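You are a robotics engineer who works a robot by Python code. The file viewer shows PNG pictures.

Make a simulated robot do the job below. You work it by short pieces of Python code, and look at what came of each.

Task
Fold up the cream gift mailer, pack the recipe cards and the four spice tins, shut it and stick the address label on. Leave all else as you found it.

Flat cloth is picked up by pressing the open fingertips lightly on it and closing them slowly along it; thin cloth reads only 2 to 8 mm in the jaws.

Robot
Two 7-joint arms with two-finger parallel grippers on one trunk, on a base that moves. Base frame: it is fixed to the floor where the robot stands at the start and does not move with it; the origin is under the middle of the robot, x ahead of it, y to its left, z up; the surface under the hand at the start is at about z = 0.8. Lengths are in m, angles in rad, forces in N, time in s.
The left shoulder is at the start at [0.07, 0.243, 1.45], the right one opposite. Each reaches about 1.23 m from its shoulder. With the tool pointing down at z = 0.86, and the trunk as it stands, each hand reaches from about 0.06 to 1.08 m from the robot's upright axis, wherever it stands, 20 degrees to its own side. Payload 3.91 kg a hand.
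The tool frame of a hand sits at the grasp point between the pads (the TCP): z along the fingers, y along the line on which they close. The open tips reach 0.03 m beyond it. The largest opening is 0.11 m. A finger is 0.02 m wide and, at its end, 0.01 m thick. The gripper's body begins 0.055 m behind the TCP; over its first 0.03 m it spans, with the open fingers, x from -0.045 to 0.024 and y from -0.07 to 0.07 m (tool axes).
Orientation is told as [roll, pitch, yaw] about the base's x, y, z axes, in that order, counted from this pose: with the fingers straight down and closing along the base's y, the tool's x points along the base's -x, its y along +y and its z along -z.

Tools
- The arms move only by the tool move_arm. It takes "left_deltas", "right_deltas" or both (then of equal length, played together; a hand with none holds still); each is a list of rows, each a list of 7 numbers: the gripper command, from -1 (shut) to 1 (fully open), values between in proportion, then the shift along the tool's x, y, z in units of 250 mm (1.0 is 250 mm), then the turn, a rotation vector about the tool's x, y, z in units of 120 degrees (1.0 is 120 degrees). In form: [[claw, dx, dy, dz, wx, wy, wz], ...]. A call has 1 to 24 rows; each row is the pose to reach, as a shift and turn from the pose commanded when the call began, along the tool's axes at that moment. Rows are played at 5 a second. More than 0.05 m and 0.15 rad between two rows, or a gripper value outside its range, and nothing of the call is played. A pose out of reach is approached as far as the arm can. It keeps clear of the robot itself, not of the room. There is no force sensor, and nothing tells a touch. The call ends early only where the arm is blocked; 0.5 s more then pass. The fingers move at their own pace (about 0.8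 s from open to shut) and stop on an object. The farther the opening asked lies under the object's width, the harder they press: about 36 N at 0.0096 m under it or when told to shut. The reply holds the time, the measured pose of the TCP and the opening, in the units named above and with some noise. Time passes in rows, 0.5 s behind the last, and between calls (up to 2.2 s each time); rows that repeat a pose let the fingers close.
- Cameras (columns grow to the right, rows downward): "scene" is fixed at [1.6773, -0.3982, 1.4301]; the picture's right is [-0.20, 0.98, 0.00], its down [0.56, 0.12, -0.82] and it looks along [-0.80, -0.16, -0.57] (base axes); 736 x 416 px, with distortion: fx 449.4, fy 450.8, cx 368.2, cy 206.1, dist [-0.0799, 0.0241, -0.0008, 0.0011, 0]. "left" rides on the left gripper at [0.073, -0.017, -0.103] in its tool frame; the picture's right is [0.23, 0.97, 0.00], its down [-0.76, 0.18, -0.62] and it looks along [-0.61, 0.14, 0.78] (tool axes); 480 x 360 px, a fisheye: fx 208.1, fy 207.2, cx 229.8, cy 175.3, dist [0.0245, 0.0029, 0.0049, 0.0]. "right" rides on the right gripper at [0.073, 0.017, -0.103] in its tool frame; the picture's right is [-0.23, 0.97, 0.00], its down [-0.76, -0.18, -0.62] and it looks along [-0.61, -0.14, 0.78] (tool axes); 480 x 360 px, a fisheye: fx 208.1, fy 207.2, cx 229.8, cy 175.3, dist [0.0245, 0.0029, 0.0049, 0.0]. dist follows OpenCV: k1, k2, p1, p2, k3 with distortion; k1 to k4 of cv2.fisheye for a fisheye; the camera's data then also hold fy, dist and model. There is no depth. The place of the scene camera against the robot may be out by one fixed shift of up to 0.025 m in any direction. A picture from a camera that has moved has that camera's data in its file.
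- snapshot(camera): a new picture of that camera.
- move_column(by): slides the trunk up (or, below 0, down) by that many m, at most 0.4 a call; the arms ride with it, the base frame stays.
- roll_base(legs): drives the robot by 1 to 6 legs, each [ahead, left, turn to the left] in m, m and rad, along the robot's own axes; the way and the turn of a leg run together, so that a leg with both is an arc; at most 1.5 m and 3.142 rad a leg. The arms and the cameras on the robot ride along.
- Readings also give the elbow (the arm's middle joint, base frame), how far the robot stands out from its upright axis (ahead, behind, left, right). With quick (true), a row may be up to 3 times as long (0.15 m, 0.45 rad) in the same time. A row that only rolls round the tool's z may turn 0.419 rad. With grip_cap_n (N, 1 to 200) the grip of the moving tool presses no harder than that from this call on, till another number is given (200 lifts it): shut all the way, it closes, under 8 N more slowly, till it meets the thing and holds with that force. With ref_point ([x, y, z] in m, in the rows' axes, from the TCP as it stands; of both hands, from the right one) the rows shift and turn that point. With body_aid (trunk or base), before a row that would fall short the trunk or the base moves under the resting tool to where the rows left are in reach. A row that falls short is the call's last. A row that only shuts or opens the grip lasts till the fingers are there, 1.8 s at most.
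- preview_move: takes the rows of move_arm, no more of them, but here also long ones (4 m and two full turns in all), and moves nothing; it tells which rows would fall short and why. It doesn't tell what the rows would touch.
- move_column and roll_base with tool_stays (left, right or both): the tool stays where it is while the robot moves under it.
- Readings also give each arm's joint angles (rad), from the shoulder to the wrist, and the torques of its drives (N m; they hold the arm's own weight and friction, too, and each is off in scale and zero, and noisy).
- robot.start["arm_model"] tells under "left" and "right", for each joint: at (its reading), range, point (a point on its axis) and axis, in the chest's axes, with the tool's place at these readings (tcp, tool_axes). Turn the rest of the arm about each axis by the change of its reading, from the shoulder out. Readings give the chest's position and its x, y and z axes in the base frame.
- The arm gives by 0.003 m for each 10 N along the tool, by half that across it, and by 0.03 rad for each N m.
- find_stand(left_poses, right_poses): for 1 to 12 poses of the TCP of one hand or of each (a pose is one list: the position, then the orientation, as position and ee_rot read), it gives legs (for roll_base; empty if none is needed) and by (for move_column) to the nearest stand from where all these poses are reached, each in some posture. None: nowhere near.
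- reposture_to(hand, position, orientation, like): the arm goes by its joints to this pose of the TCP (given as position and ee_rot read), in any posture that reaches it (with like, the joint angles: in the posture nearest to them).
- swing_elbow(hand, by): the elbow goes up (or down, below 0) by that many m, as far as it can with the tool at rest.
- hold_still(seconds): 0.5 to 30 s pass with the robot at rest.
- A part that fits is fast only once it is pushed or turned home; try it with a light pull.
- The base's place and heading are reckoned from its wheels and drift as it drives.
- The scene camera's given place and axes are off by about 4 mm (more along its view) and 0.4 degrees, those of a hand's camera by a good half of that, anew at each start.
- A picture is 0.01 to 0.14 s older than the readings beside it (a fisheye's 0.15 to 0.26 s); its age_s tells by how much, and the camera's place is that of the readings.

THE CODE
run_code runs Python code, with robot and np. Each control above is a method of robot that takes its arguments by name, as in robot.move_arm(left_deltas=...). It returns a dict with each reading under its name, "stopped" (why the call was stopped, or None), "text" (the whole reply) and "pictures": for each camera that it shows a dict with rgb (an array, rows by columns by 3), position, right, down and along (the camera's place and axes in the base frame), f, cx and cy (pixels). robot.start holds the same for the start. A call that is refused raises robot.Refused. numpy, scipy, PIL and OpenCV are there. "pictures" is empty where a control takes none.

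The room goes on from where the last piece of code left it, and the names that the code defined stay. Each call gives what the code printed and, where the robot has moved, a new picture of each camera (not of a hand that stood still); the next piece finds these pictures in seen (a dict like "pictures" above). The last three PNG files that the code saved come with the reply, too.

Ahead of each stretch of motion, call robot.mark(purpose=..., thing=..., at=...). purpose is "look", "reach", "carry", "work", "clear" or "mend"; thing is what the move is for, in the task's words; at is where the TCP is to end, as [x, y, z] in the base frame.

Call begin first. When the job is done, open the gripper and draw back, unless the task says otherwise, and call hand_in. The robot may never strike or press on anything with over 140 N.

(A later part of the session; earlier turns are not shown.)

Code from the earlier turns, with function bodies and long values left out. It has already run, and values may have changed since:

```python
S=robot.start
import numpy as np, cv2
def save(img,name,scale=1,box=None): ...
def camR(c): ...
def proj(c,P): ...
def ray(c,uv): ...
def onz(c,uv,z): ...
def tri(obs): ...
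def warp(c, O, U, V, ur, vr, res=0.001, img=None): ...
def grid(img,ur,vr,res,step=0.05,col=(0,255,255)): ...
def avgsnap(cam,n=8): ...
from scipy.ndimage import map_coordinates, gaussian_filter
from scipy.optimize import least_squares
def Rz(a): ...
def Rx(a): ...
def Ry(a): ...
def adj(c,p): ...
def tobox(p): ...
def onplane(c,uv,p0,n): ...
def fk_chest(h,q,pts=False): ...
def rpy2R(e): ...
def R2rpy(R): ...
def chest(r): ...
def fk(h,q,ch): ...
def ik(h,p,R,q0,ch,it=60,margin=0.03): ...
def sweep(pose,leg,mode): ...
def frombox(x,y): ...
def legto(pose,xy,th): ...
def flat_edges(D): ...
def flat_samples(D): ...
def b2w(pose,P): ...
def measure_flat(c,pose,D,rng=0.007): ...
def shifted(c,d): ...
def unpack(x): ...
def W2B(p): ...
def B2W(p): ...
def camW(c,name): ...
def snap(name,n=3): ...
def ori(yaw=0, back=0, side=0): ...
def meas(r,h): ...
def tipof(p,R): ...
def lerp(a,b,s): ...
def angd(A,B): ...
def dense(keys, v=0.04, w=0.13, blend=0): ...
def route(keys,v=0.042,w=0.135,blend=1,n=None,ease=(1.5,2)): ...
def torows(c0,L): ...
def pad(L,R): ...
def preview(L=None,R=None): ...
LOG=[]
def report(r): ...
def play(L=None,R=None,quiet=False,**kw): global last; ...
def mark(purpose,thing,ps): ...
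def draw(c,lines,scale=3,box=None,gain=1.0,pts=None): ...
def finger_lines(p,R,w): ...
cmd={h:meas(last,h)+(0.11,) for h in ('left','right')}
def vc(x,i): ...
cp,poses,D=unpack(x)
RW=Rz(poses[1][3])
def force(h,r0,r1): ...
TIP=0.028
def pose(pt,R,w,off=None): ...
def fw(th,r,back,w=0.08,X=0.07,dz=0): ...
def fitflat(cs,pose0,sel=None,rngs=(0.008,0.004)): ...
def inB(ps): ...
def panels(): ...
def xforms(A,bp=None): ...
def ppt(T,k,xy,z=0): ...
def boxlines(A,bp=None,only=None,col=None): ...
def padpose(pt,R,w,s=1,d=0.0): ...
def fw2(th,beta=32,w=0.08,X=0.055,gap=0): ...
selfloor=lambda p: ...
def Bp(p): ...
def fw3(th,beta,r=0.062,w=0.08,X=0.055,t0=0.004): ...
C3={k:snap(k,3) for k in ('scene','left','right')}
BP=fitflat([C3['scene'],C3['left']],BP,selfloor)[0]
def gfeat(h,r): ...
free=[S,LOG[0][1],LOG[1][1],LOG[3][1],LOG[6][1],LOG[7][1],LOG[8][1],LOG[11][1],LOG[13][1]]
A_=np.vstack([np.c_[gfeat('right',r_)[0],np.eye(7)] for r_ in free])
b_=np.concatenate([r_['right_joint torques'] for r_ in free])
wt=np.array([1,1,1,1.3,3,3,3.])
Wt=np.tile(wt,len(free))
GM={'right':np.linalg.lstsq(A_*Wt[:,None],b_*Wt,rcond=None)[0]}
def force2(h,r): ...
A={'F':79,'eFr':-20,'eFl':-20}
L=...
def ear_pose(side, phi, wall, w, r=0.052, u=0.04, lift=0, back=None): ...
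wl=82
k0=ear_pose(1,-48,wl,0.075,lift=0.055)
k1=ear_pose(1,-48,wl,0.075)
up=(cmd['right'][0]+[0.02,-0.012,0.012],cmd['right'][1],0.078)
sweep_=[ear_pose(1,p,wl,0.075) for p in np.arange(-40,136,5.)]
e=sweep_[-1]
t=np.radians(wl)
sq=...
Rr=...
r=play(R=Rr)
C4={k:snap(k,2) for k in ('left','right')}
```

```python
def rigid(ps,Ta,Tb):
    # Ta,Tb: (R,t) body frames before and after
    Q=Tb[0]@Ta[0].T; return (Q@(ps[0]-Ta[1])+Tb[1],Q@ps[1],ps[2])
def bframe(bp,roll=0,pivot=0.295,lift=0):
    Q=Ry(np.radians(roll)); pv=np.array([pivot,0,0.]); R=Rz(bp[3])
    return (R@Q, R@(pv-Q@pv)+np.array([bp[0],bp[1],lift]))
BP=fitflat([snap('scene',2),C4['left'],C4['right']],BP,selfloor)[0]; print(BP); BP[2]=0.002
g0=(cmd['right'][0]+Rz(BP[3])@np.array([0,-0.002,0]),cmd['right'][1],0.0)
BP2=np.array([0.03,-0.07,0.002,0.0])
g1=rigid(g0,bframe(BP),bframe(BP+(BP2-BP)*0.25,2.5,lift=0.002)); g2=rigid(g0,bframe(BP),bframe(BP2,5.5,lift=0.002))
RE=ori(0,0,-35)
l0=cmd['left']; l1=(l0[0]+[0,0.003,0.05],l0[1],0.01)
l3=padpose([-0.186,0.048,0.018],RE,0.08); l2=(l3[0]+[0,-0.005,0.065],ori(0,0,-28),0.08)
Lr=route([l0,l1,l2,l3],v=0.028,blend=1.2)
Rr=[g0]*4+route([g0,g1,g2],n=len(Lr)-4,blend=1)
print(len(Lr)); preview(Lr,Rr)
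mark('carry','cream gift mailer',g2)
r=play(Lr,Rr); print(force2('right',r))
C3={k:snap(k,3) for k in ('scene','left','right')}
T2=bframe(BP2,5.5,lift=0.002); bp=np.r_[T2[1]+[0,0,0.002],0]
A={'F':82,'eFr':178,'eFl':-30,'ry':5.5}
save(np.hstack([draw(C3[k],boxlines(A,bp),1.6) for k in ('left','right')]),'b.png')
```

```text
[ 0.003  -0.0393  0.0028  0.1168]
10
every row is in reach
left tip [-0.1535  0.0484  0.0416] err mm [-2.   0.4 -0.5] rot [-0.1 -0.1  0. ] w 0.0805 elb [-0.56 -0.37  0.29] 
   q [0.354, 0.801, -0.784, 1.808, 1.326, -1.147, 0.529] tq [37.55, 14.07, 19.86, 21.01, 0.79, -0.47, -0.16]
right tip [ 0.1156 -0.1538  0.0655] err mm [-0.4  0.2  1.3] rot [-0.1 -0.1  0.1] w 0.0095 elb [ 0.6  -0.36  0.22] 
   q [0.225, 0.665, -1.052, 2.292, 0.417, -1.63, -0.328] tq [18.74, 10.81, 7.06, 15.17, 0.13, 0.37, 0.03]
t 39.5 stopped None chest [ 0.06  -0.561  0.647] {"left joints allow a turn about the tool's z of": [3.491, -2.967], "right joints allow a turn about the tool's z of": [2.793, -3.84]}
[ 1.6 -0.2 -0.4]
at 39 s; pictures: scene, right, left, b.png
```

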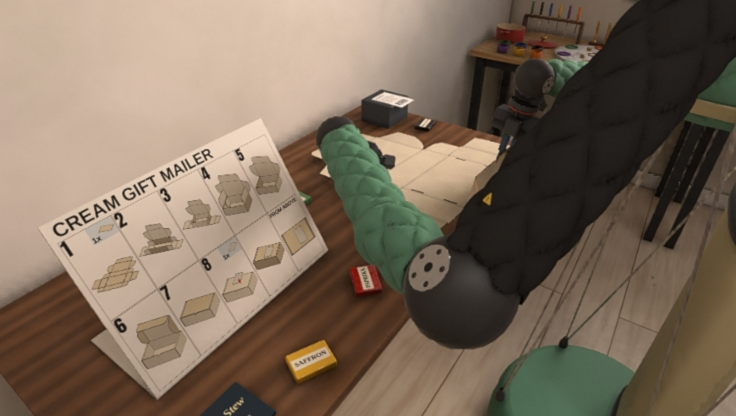

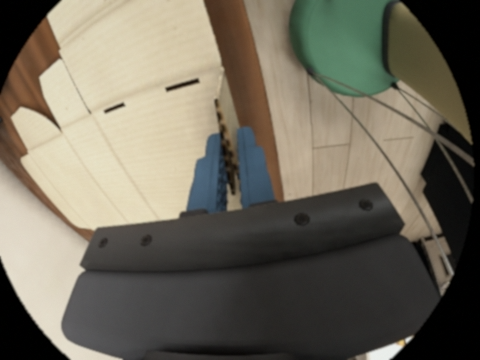

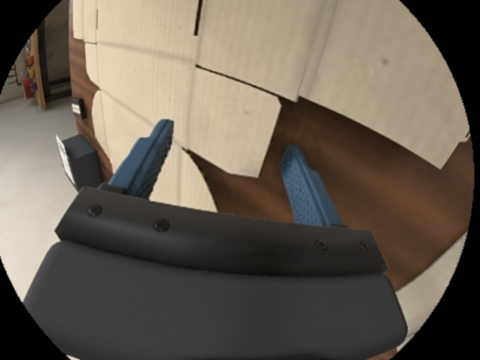

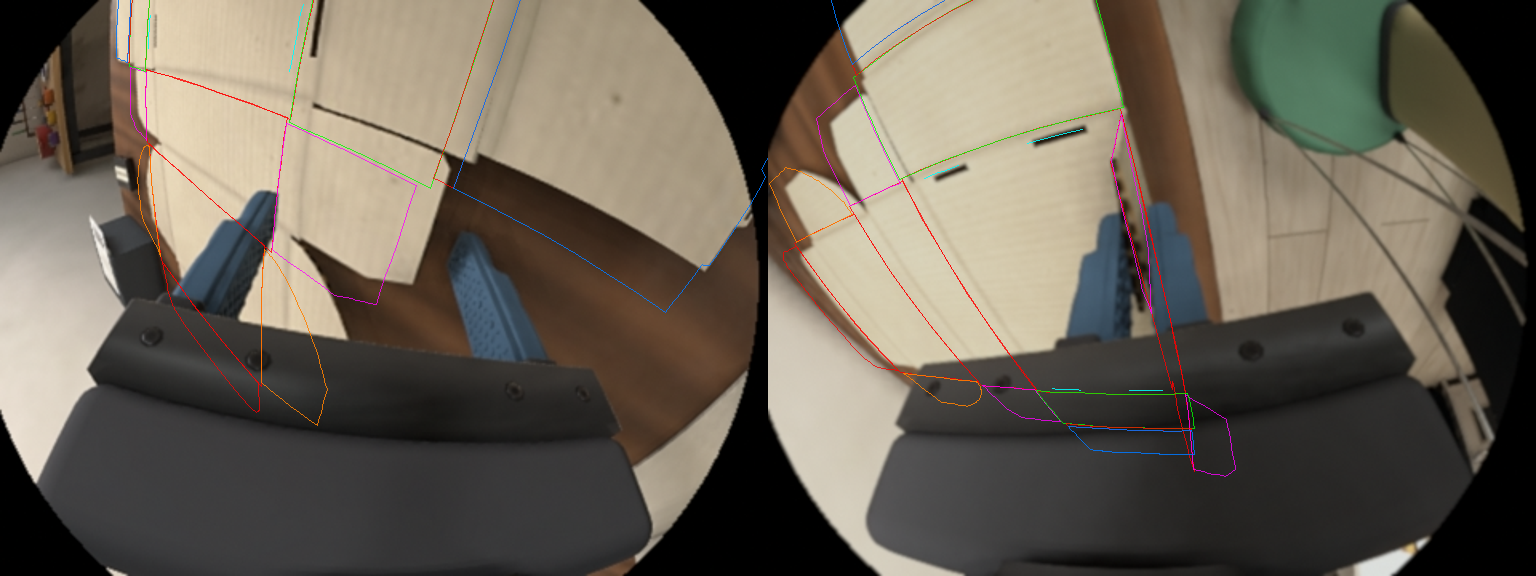

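```python
lib6=r'''
def getp(A,bp,free): return np.array([bp['xyzw'.index(k)] if k in 'xyzw' and len(k)==1 else np.radians(A.get(k,0)) for k in free])
def setp(A,bp,free,v):
    A=dict(A); bp=np.array(bp,float)
    for k,x in zip(free,v):
        if k in ('x','y','z','w'): bp['xyzw'.index(k)]=x
        else: A[k]=float(np.degrees(x))
    return A,bp
def panel_of(p):
    x,y=abs(p[0]),p[1]; n='l' if p[0]<0 else 'r'
    if y>D['ly']+1e-4: return 'T'
    if y>D['bw']+1e-4: return 'lid' if x<=D['lx']+1e-4 else 'D'+n
    if abs(y)>D['sy']+1e-4:
        w='B' if y>0 else 'F'; return w if x<=D['wx']+1e-4 else 'e'+w+n
    if x<=D['fx']+1e-4: return 'floor'
    return 'S'+n if x<=D['st'] else 'I'+n
def linedist(c,p0,p1,uv):
    v=ray(c,uv)[0]; n=np.cross(p0-c['position'],p1-c['position']); return c['f']*(v@n)/np.linalg.norm(n)
def fitpts(obs,A,bp,free,prior=0.02,verbose=True):
    # obs: (cam,panel,xy,uv) or (cam,panel,(xy0,xy1),uv) for a point on a line
    v0=getp(A,bp,free)
    def f(v):
        a,b=setp(A,bp,free,v); T=xforms(a,b); R=[]
        for c,k,xy,uv in obs:
            if np.ndim(xy)==2: P=ppt(T,k,xy); R.append([linedist(c,P[0],P[1],uv)])
            else: R.append(proj(c,ppt(T,k,xy))-uv)
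        return np.concatenate(R+[prior*(v-v0)/np.array([0.003 if k in ('x','y','z') else 0.03 for k in free])])
    s=least_squares(f,v0,loss='soft_l1',x_scale=0.01); a,b=setp(A,bp,free,s.x)
    if verbose: print('res',f(s.x)[:-len(free)].round(1),b,{k:round(v,1) for k,v in a.items()})
    return a,b
def measure_art(c,A,bp,rng,use):
    P,Tn,N,K=flat_samples(D); img=c['rgb'].astype(float); T=xforms(A,bp); out=[]
    ss=np.arange(-rng-0.005,rng+0.005,0.0002); tt=np.linspace(-0.004,0.004,5)
    for i in range(len(P)):
        k=panel_of(P[i])
        if k not in use: continue
        R,t=T[k]; uv=proj(c,(P[i]+ss[:,None,None]*N[i]+tt[None,:,None]*Tn[i])@R.T+t)
        if uv[...,0].min()<2 or uv[...,1].min()<2 or uv[...,0].max()>img.shape[1]-3 or uv[...,1].max()>img.shape[0]-3: continue
        pr=np.stack([map_coordinates(img[...,j],[uv[...,1],uv[...,0]],order=1) for j in range(3)],-1)
        if pr[...,0].min()<15 or (pr[...,0]-pr[...,2]).min()<8: continue
        v=pr[...,1].mean(1); m=np.abs(ss)<rng
        if K[i]=='o':
            hi,lo=v[:10].mean(),v[-10:].mean()
            if hi<90 or hi-lo<40: continue
            s=ss[0]+0.0002*(np.clip((v-lo)/(hi-lo),0,1).sum()-0.5)
        else:
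            if min(v[:8].mean(),v[-8:].mean())<85 or abs(v[:8].mean()-v[-8:].mean())>25: continue
            base=np.linspace(v[:8].mean(),v[-8:].mean(),len(v)); dd=gaussian_filter(base-v,25 if K[i]=='w' else 4); j=np.argmax(dd*m)
            if dd[j]<(20 if K[i]=='s' else 4): continue
            w=np.clip(dd-0.6*dd[j],0,None)*(np.abs(ss-ss[j])<0.005); s=(w*ss).sum()/w.sum()
        if abs(s)>rng: continue
        u=proj(c,R@(P[i]+s*N[i])+t); t2=proj(c,R@(P[i]+s*N[i]+0.002*Tn[i])+t)-u; t2/=np.linalg.norm(t2)
        out.append((k,P[i],u,np.array([-t2[1],t2[0]])))
    return out
def fitauto(cs,A,bp,free,use,rngs=(0.007,0.004)):
    v0=getp(A,bp,free); v=v0.copy()
    for rng in rngs:
        a,b=setp(A,bp,free,v); Ms=[measure_art(c,a,b,rng,use) for c in cs]
        def f(v):
            T=xforms(*setp(A,bp,free,v)); R=[]
            for c,M in zip(cs,Ms):
                if M: R.append(((proj(c,np.array([T[m[0]][0]@m[1]+T[m[0]][1] for m in M]))-np.array([m[2] for m in M]))*np.array([m[3] for m in M])).sum(1))
            return np.concatenate(R+[0.1*(v-v0)/np.array([0.003 if k in ('x','y','z') else 0.03 for k in free])])
        v=least_squares(f,v,loss='soft_l1',f_scale=0.5,x_scale=0.01).x
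    a,b=setp(A,bp,free,v); print('auto',[len(M) for M in Ms],np.median(np.abs(f(v))).round(2),b,{k:round(x,1) for k,x in a.items()})
    return a,b
'''
open('lib6.py','w').write(lib6); exec(lib6)
cl,cr=C3['left'],C3['right']
obs=[(cl,'eBl',(-0.2024,0.0845),(281,100)),(cl,'eBl',(-0.2024,0.144),(258,177)),(cl,'floor',(-0.1251,0.0835),(196,66)),(cl,'lid',(-0.117,0.163),(183,149)),(cl,'Il',(-0.2953,0.076),(441,168)),(cl,'Sl',(-0.208,0.0832),(297,101)),(cl,'floor',(-0.1216,0.059),(197,35)),
 (cr,'floor',(0.1216,-0.059),(199,82)),(cr,'floor',(0.1216,-0.026),(166,90)),(cr,'floor',(0.1216,0.026),(124,105)),(cr,'floor',(0.1216,0.059),(105,111))]
A1,bp1=fitpts(obs,A,bp,['x','y','z','w','rx','ry'])
FL=['floor','B','lid','T','Sl','Sr','Il','Ir','eBl','eBr','Dl','Dr']
A1,bp1=fitauto([cl,cr,C3['scene']],A1,bp1,['x','y','z','w','rx','ry','B','Sl'],FL)
T=xforms(A1,bp1); print('ear end',ppt(T,'eBl',[(-0.2024,0.0845),(-0.2024,0.144)]),'flap',ppt(T,'Il',[(-0.295,0.076)]),ppt(T,'Ir',[(0.295,0.076),(0.295,-0.076)]))
save(np.hstack([draw(C3[k],boxlines(A1,bp1),1.6) for k in ('left','right')]),'b.png')
```

```text
res [ 3.8 -0.6  1.   0.4  0.1 -0.2 -0.9 -2.2 -0.4  1.3 -3.2  0.1  0.4 -0.5 -0.7 -1.  -0.3  0.3  0.8 -0.7 -0.4  1.3] [ 0.0268 -0.0751  0.0262  0.0393] {'F': 82, 'eFr': 178, 'eFl': -30, 'ry': 5.3, 'rx': -2.1}
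auto [72, 79, 82] 0.16 [ 0.0285 -0.0753  0.0281  0.039 ] {'F': 82, 'eFr': 178, 'eFl': -30, 'ry': 5.1, 'rx': -3.2, 'B': 1.2, 'Sl': 0.3}
ear end [[-0.1763  0.0022  0.0416]
 [-0.1785  0.0616  0.0395]] flap [-0.2681 -0.0094  0.0511] [[ 0.3191  0.0105 -0.0026]
 [ 0.3251 -0.1411  0.0059]]
at 39 s; pictures: b.png
```

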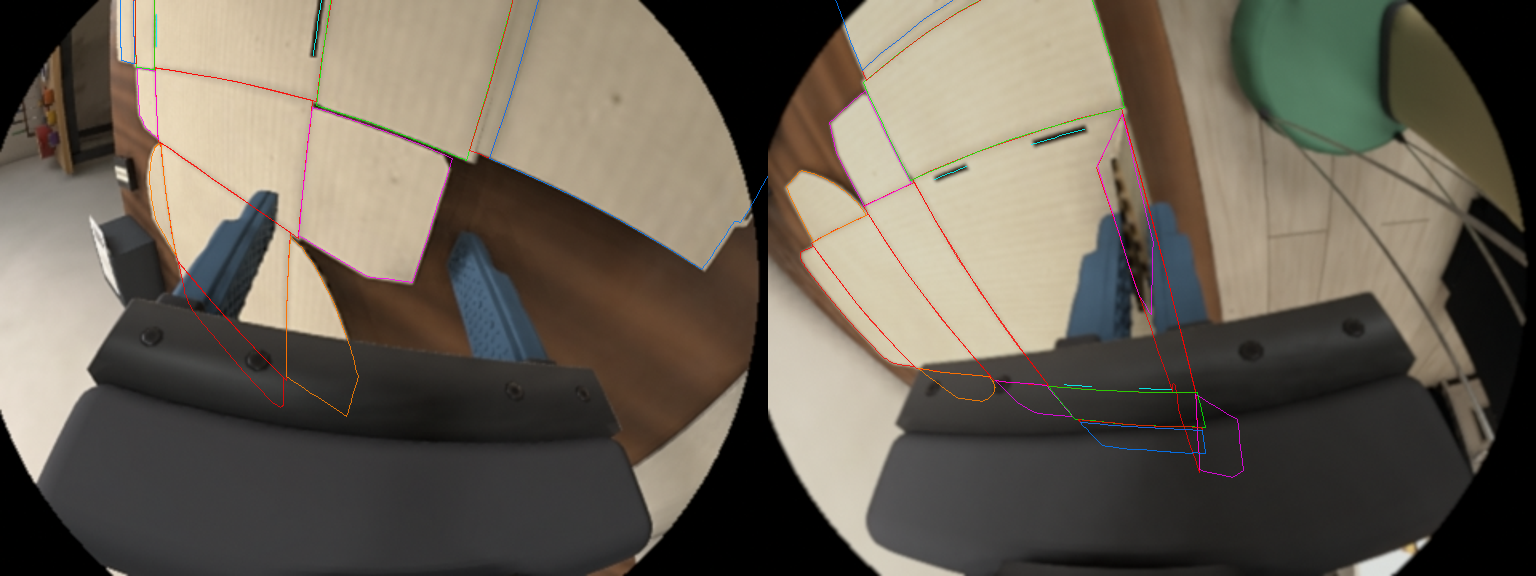

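```python
BP=np.array([0.0273,-0.0753,0.002,0.039])
def flap_pose(side,x0,Lf,y,th,beta,w=0.08,dd=0.02,r=None,t0=0.002):
    # flap hinged along Y at X=side*x0, lifted by the outer finger's pad
    t=np.radians(th); h=np.array([side*x0,y,0.0012]); e=np.array([side*np.cos(t),0,np.sin(t)]); n=np.array([side*np.sin(t),0,-np.cos(t)])
    R=ori(0,0,side*beta); s=-side   # tool +y is -X
    if th<=90-beta: return inB(padpose(h+Lf*e+t0*n,R,w,s=s,d=dd))
    return inB(padpose(h+(r or Lf-dd)*e+t0*n,R,w,s=s))
eb=lambda th,b,**k:flap_pose(-1,0.1251,0.0773,0.115,th,b,**k)
la=eb(25,35); print(tipof(*la[:2]),tipof(*cmd['left'][:2]))
g3=rigid(g0,bframe(np.array([0.003,-0.0393,0,0.1168])),bframe(BP2,0,lift=-0.002))
Lr=route([cmd['left'],la],n=2,ease=(0.5,0.5)); Rr=[cmd['right']]+route([cmd['right'],g3],n=4)
Lr=Lr+[la]*3+[eb(t,b) for t,b in ((32,35),(46,35),(62,34),(80,32),(100,30),(120,27),(140,24),(157,22),(168,20),(172,20))]
preview(Lr,Rr)
mark('work','cream gift mailer ear',Lr[-1])
r=play(Lr,Rr); print(force2('right',r))
C3={k:snap(k,3) for k in ('scene','left','right')}
A={'F':82,'eFr':168,'eFl':-30,'eBl':168}
A1,bp1=fitauto(list(C3.values()),A,BP,['x','y','z','w','rx','ry'],[k for k in FL if k!='eBl'],(0.012,0.007,0.004))
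save(np.hstack([draw(C3[k],boxlines(A1,bp1),1.6) for k in ('left','right')]),'b.png')
```

```text
[-0.1272  0.0338  0.0398] [-0.1516  0.048   0.0421]
every row is in reach
left tip [-0.0059  0.0387  0.0284] err mm [0.4 0.3 2.9] rot [-0.2 -0.  -0. ] w 0.0805 elb [-0.46 -0.29  0.23] 
   q [0.463, 0.576, -0.974, 1.847, 0.902, -1.346, 0.934] tq [40.73, 3.81, 18.33, 22.12, 0.6, -0.29, -0.28]
right tip [ 0.1097 -0.1551  0.0432] err mm [-1.1 -1.2  3.3] rot [ 0.   0.3 -0.4] w 0.0095 elb [ 0.58 -0.35  0.2 ] 
   q [0.239, 0.621, -1.1, 2.238, 0.358, -1.7, -0.319] tq [16.44, 11.89, 5.28, 12.0, -0.01, -0.18, 0.05]
t 42.9 stopped None chest [ 0.062 -0.562  0.647] {"left joints allow a turn about the tool's z of": [4.712, -2.793], "right joints allow a turn about the tool's z of": [2.793, -3.84]}
[-0.9 -0.1  6.3]
auto [78, 60, 77] 0.21 [ 0.0288 -0.0759  0.0018  0.0254] {'F': 82, 'eFr': 168, 'eFl': -30, 'eBl': 168, 'rx': 0.0, 'ry': -0.2}
at 43 s; pictures: scene, right, left, b.png
```

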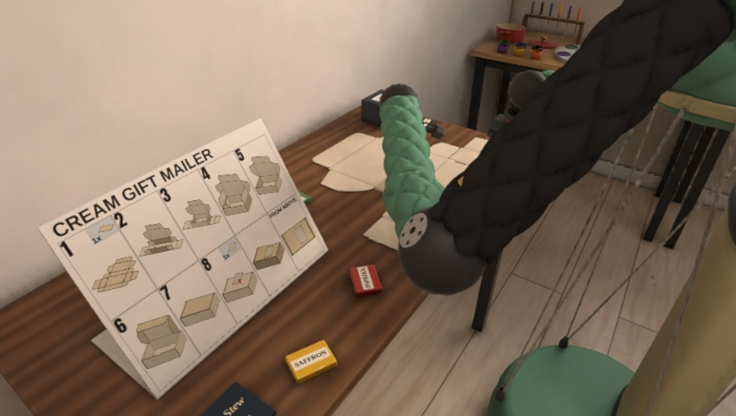

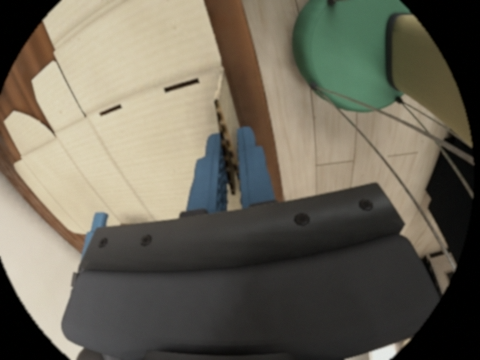

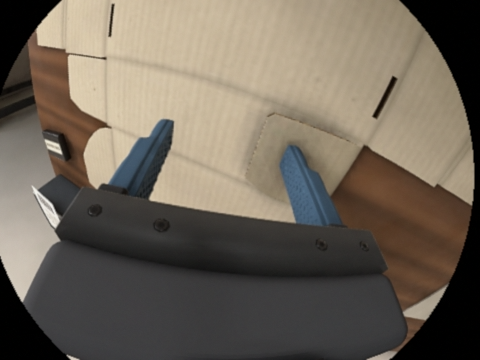

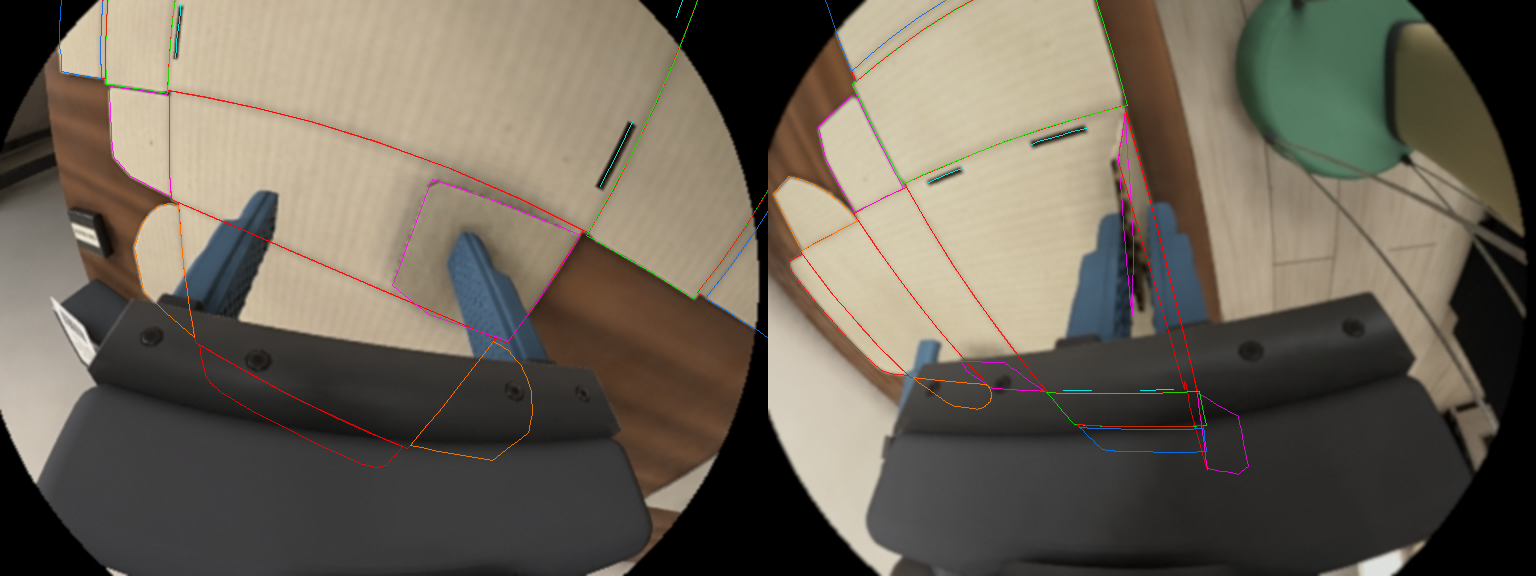

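```python
BP=np.r_[bp1[:2],0.002,bp1[3]]
def farpose(pt,w,back): return inB(pose(pt,ori(90,back,0),w,(0,-(w/2+0.006),TIP)))
Rr=[farpose([0.070,-0.066,0.044],0.028,6),farpose([0.052,-0.046,0.044],0.052,3),farpose([0.034,-0.027,0.036],0.076,0),farpose([0.028,-0.012,0.018],0.10,-3),farpose([0.028,-0.005,0.004],0.11,-5),farpose([0.028,-0.005,-0.004],0.11,-5),farpose([0.028,-0.005,-0.004],0.11,-5)]
lp=(cmd['left'][0]+[0,0,-0.002],cmd['left'][1],0.08)
Lr=[lp]*7+[eb(t,b) for t,b in ((160,18),(138,16),(114,14),(92,12))]
le=inB(padpose([-0.1251-0.036,0.115,0.056],ori(0,0,-10),0.08,s=1)); Lr+=[lerp(Lr[-1],le,0.6),le]
mark('reach','cream gift mailer floor panel',Rr[-1])
r=play(Lr,Rr); print(force2('right',r))
C3={k:snap(k,3) for k in ('scene','left','right')}
A={'F':80,'eFr':80,'eFl':-30,'eBl':80}
A1,bp1=fitauto(list(C3.values()),A,BP,['x','y','z','w'],[k for k in FL if k!='eBl'])
save(draw(C3['left'],boxlines(A1,bp1),3),'a.png');save(draw(C3['right'],boxlines(A1,bp1),3),'b.png')
```

```text
left tip [-0.0956  0.034   0.0656] err mm [-1.8 -2.   2.3] rot [-0.  0.  0.] w 0.0805 elb [-0.52 -0.29  0.28] 
   q [0.513, 0.695, -0.979, 1.936, 0.899, -1.489, 0.951] tq [41.86, 6.91, 19.26, 20.21, 0.43, -0.54, -0.2]
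right tip [ 0.0579 -0.1421  0.0063] err mm [-0.5 -1.5  5. ] rot [ 0.7 -0.  -0.3] w 0.1096 elb [ 0.52 -0.33  0.18] 
   q [0.283, 0.487, -1.077, 2.053, 0.548, -1.758, -0.372] tq [19.3, 5.02, 4.68, 10.33, 0.36, 0.99, -0.13]
t 45.8 stopped None chest [ 0.06  -0.562  0.647] {"left joints allow a turn about the tool's z of": [4.189, -2.793], "right joints allow a turn about the tool's z of": [2.793, -3.491]}
[ 3.9 -0.9 11.8]
auto [41, 70, 27] 0.38 [ 0.0237 -0.077   0.0015  0.018 ] {'F': 80, 'eFr': 80, 'eFl': -30, 'eBl': 80}
at 46 s; pictures: scene, right, left, a.png, b.png
```

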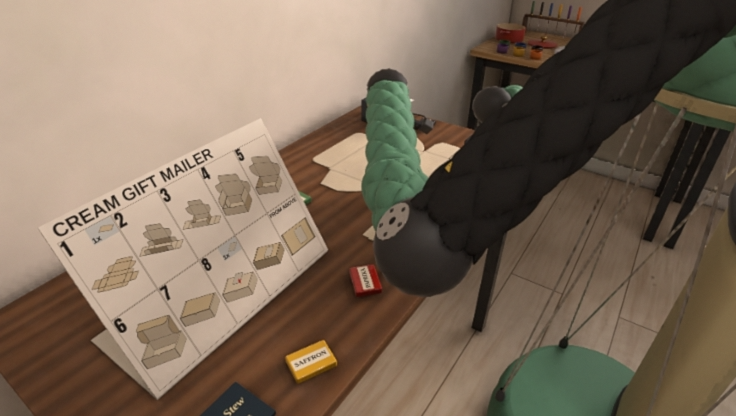

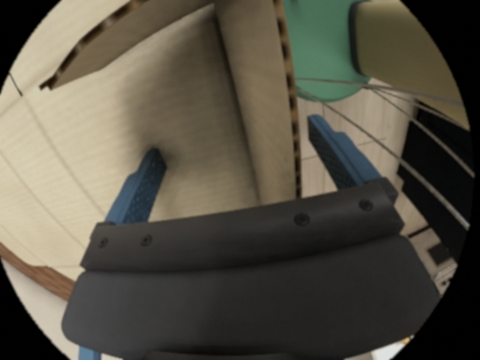

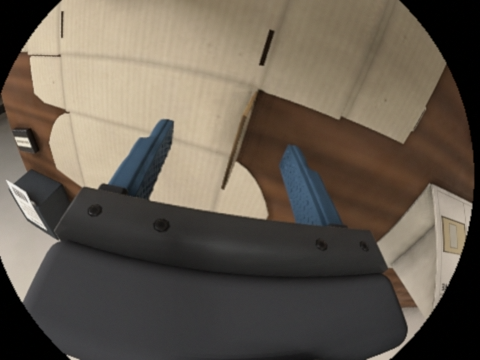

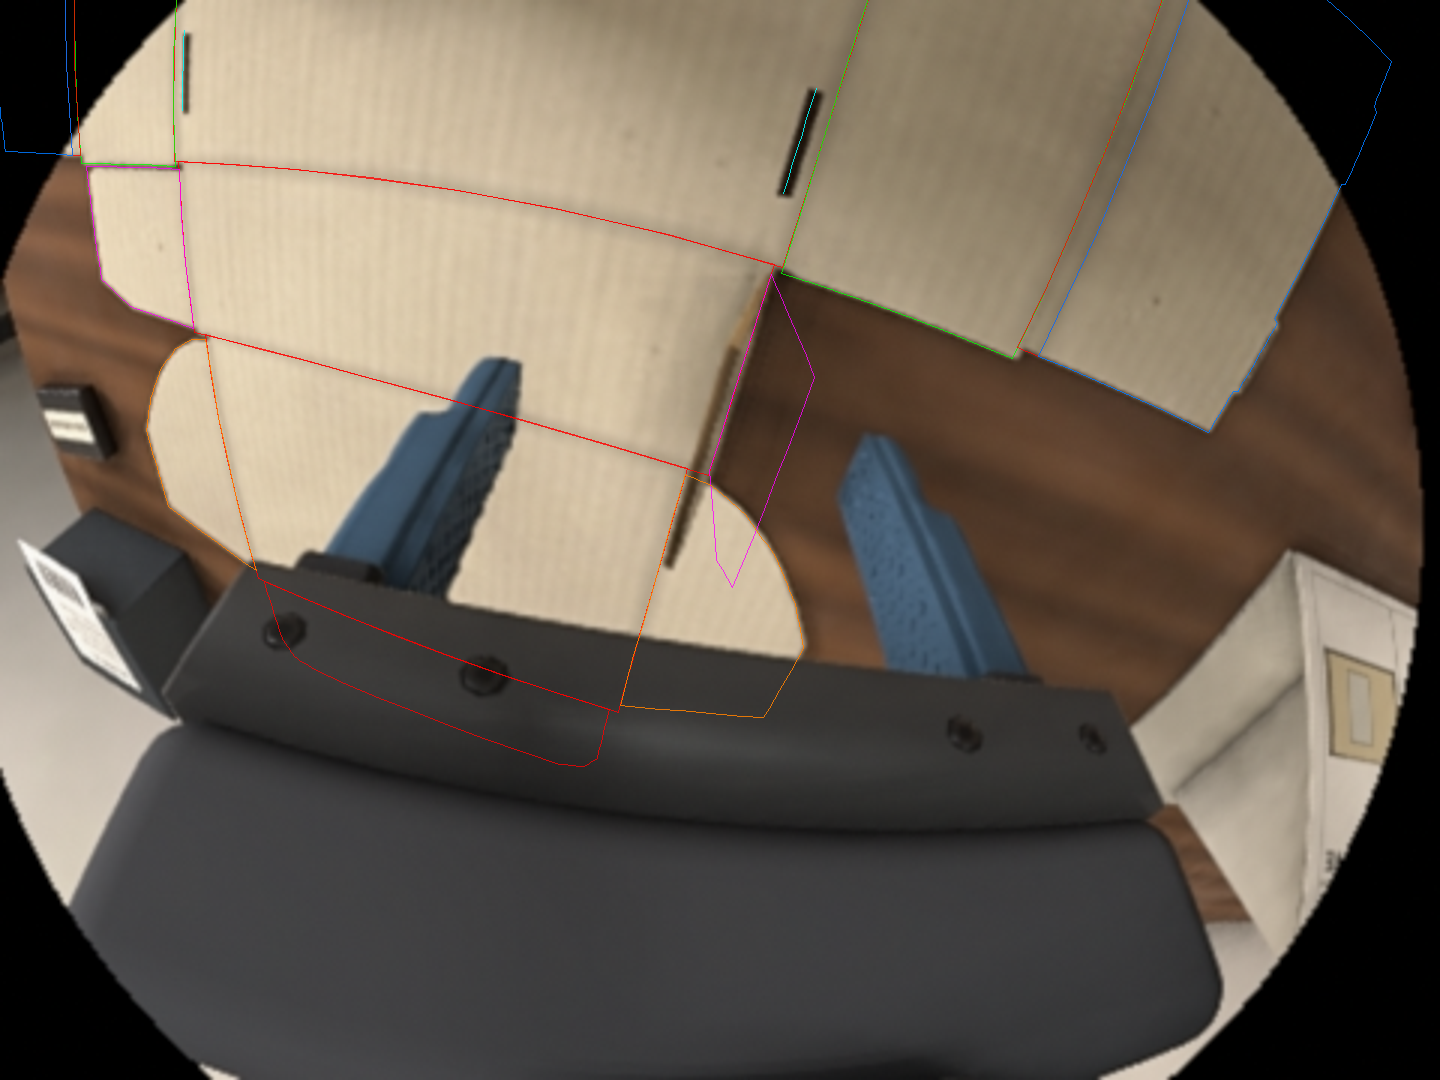

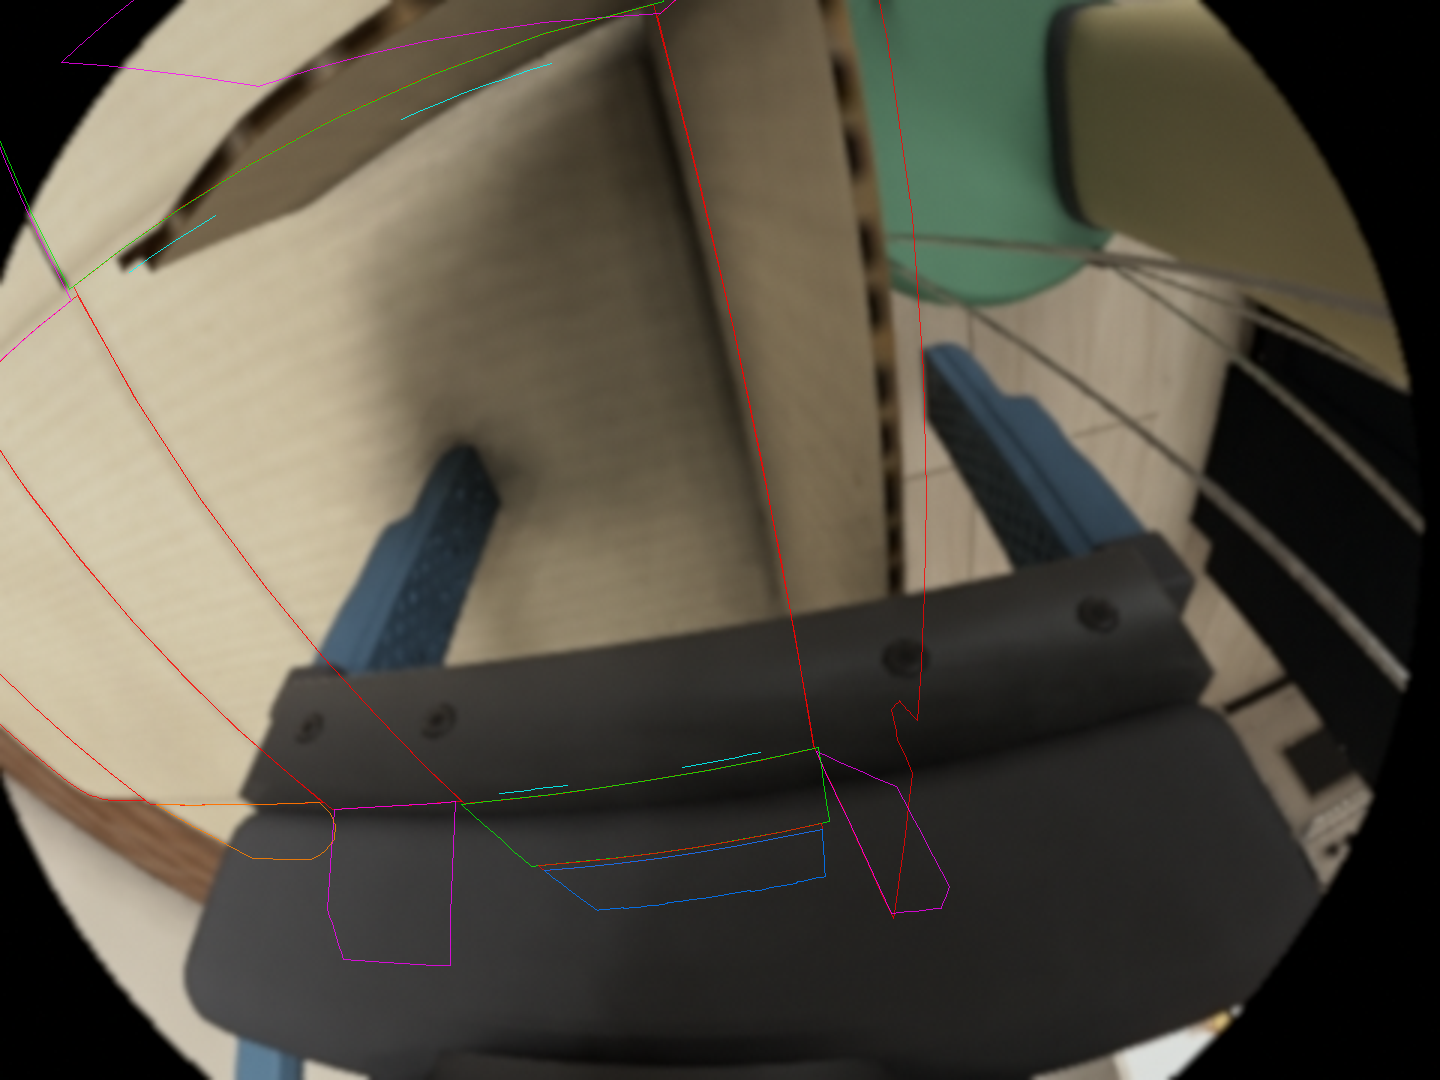

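```python
cl,cr=C3['left'],C3['right']
px=lambda u,v,s=3:(u/s-0.5,v/s-0.5)
obs=[(cl,'eBl',(-0.2024,0.0845),px(734,347)),(cl,'eBl',(-0.178,0.1565),px(668,568)),
     (cr,'eFr',(0.2024,-0.0845),px(305,205)),(cr,'eFr',(0.2024,-0.144),px(130,265)),(cr,'eFr',(0.178,-0.1565),px(255,115)),
     (cr,'F',((0,-D['fw']),(0.1,-D['fw'])),px(878,320)),(cr,'F',((0,-D['fw']),(0.1,-D['fw'])),px(840,50))]
A1,bp1=fitpts(obs,A1,bp1,['F','eFr','eBl'])
BP=np.r_[bp1[:2],0.002,bp1[3]]
def earpinch(B,w,beta0=-62,along=0.022,nrm=0.036,dz=0):
    # left hand on the left back ear; B: back wall angle
    Q=Rx(np.radians(B)); h=np.array([-D['wx'],D['fy'],0.0012])
    return inB(pose(h+Q@np.array([0,along,nrm])+[0,0,dz],Q@ori(0,beta0,0),w))
for b0 in (-62,-50):
    k=earpinch(0,0.05,b0)
    print(b0); preview(route([cmd['left'],k]+[earpinch(B,0,b0) for B in range(0,91,10)]))
```

```text
res [-0.7  2.1  3.4 -6.1  1.  -2.3  3.2 -1.  -7.   9.8 -0.8 -0.5] [ 0.0237 -0.077   0.0015  0.018 ] {'F': 83.2, 'eFr': 98.5, 'eFl': -30, 'eBl': 92.8}
-62
every row is in reach
-50
every row is in reach
at 46 s; pictures: scene
```

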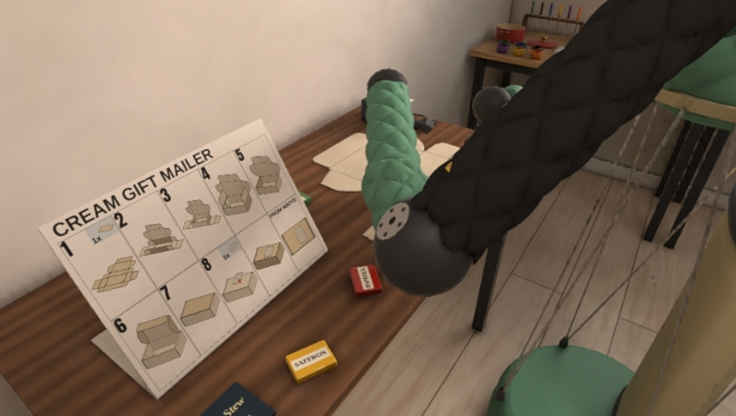

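```python
k=earpinch(0,0.035,-62); k=(k[0]+[0.001,0,0],k[1],k[2])
Lr=route([cmd['left'],k],w=0.14,ease=(1,1.5))
kc=(k[0],k[1],0.0); Lr+=[kc,kc]
mark('reach','cream gift mailer ear',kc)
r=play(Lr)
C3={q:snap(q,2) for q in ('left','right')}
save(draw(C3['left'],boxlines(dict(A1,eBl=90)),3),'a.png')
```

```text
left tip [-0.1026  0.0233  0.0378] err mm [-0.5 -0.7  0.6] rot [-0.2 -0.4  0.4] w 0.0023 elb [-0.41 -0.13  0.33] 
   q [0.878, 0.478, -1.426, 1.271, 1.806, -1.984, 0.846] tq [57.45, 2.95, 20.01, 14.34, 0.71, -1.33, -0.25]
right tip [ 0.0577 -0.1415  0.0063] err mm [-0.7 -1.   5. ] rot [ 0.8  0.1 -0.1] w 0.1098 elb [ 0.52 -0.33  0.18] 
   q [0.283, 0.487, -1.079, 2.056, 0.546, -1.756, -0.372] tq [17.93, 7.63, 4.43, 9.95, 0.43, 0.36, -0.09]
t 49.1 stopped None chest [ 0.062 -0.559  0.648] {"left joints allow a turn about the tool's z of": [3.84, -2.269]}
at 49 s; pictures: scene, left, a.png
```

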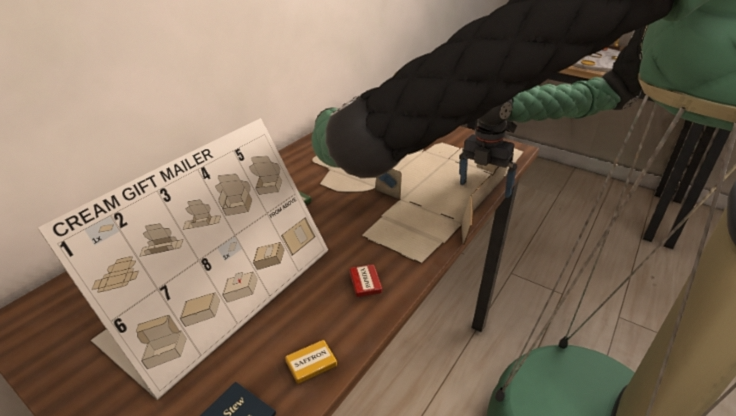

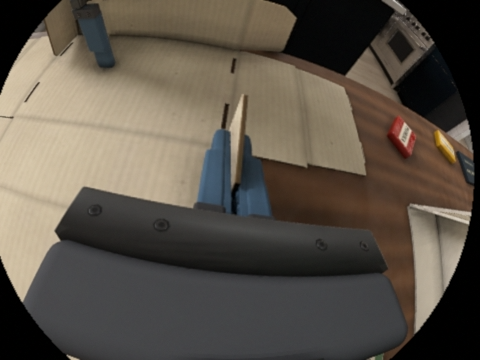

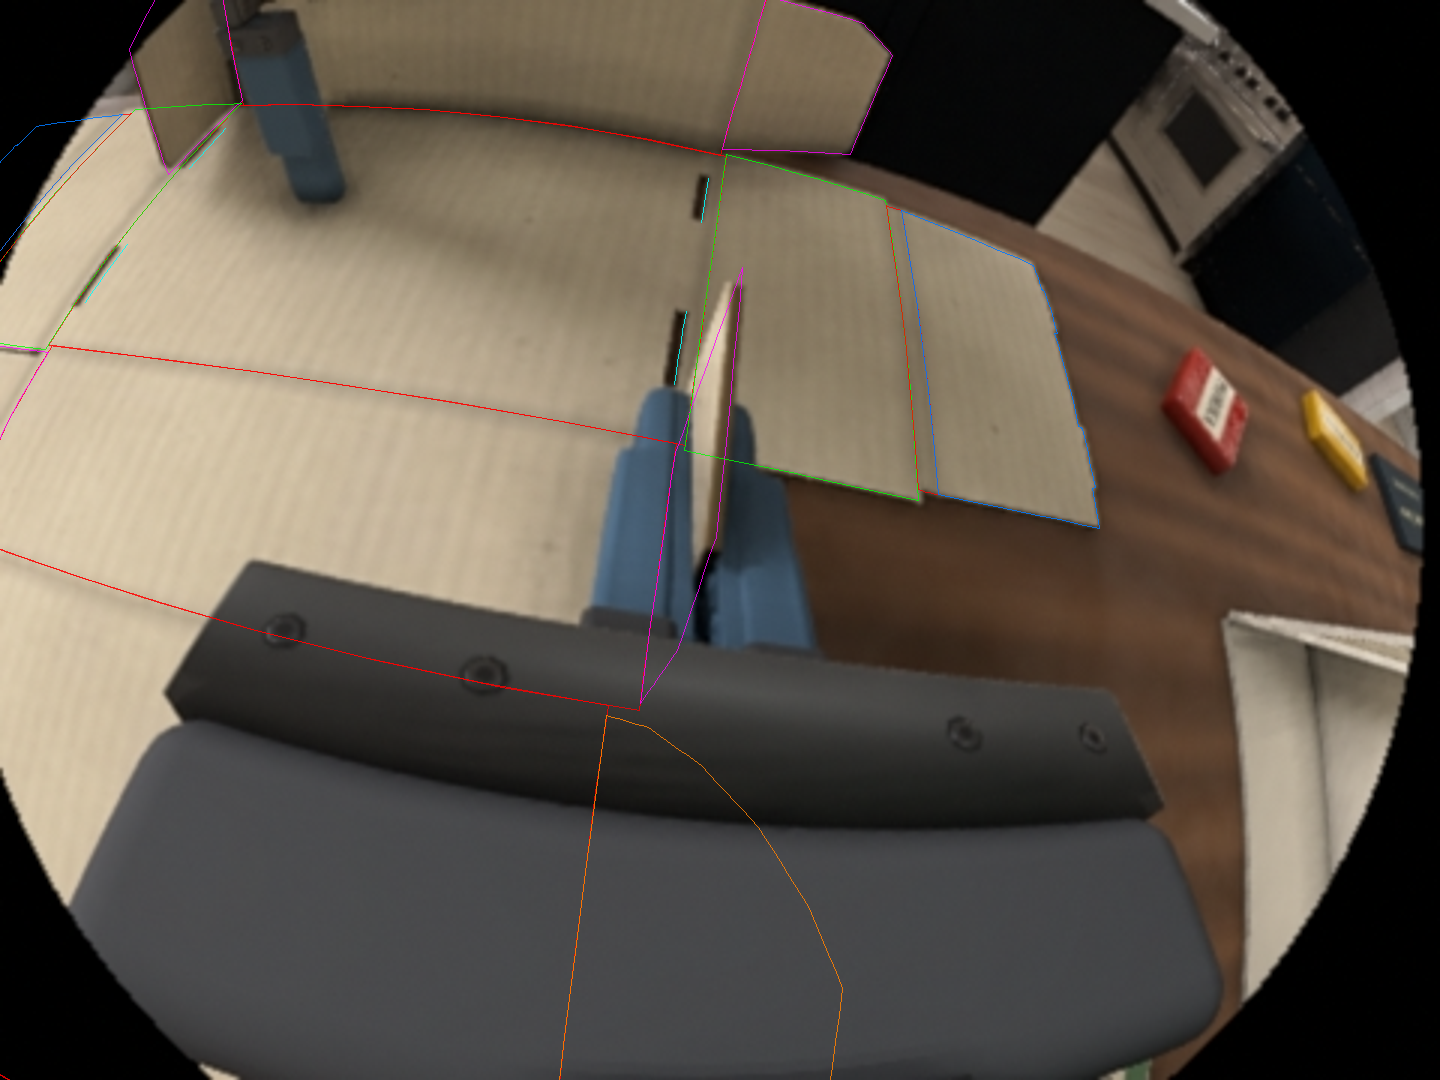

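```python
def ep(B,dz=0):
    k=earpinch(B,0,-62,dz=dz); return (k[0]+[0.001,0,0],k[1],0.0)
Lr=[ep(B) for B in (3,9,17,25,33,41,49,57,65,73,80,86,90)]
Rr=[farpose([0.0335,-0.004,-0.006],0.11,-5)]; Rr=[(cmd['right'][0]+[0,0,-0.002],cmd['right'][1],0.11)]
mark('work','cream gift mailer back wall',Lr[-1])
r=play(Lr,Rr); print(force2('right',r))
C3={q:snap(q,3) for q in ('scene','left','right')}
A1=dict(A1,eBl=90,B=90)
save(draw(C3['left'],boxlines(A1),3),'a.png'); save(draw(C3['right'],boxlines(A1),3),'b.png')
```

```text
left tip [-0.1029 -0.0335  0.0238] err mm [-1.3  0.6  0.7] rot [-0.5  0.4  0.7] w 0.0023 elb [-0.57 -0.27  0.35] 
   q [0.728, 0.82, -1.592, 2.126, 0.236, -1.307, 1.506] tq [41.07, 2.7, 19.56, 27.58, -0.35, 0.23, -0.39]
right tip [ 0.057  -0.1403  0.0077] err mm [-1.3 -0.1  8.4] rot [1.5 0.4 0.2] w 0.1097 elb [ 0.52 -0.32  0.18] 
   q [0.286, 0.487, -1.08, 2.056, 0.539, -1.749, -0.377] tq [14.98, 10.05, 3.06, 6.35, 0.39, 0.23, 0.18]
t 52.1 stopped None chest [ 0.059 -0.562  0.646] {"left joints allow a turn about the tool's z of": [5.236, -2.793], "right joints allow a turn about the tool's z of": [2.793, -3.491]}
[-0.1  0.7 19.8]
at 52 s; pictures: scene, left, a.png, b.png
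```

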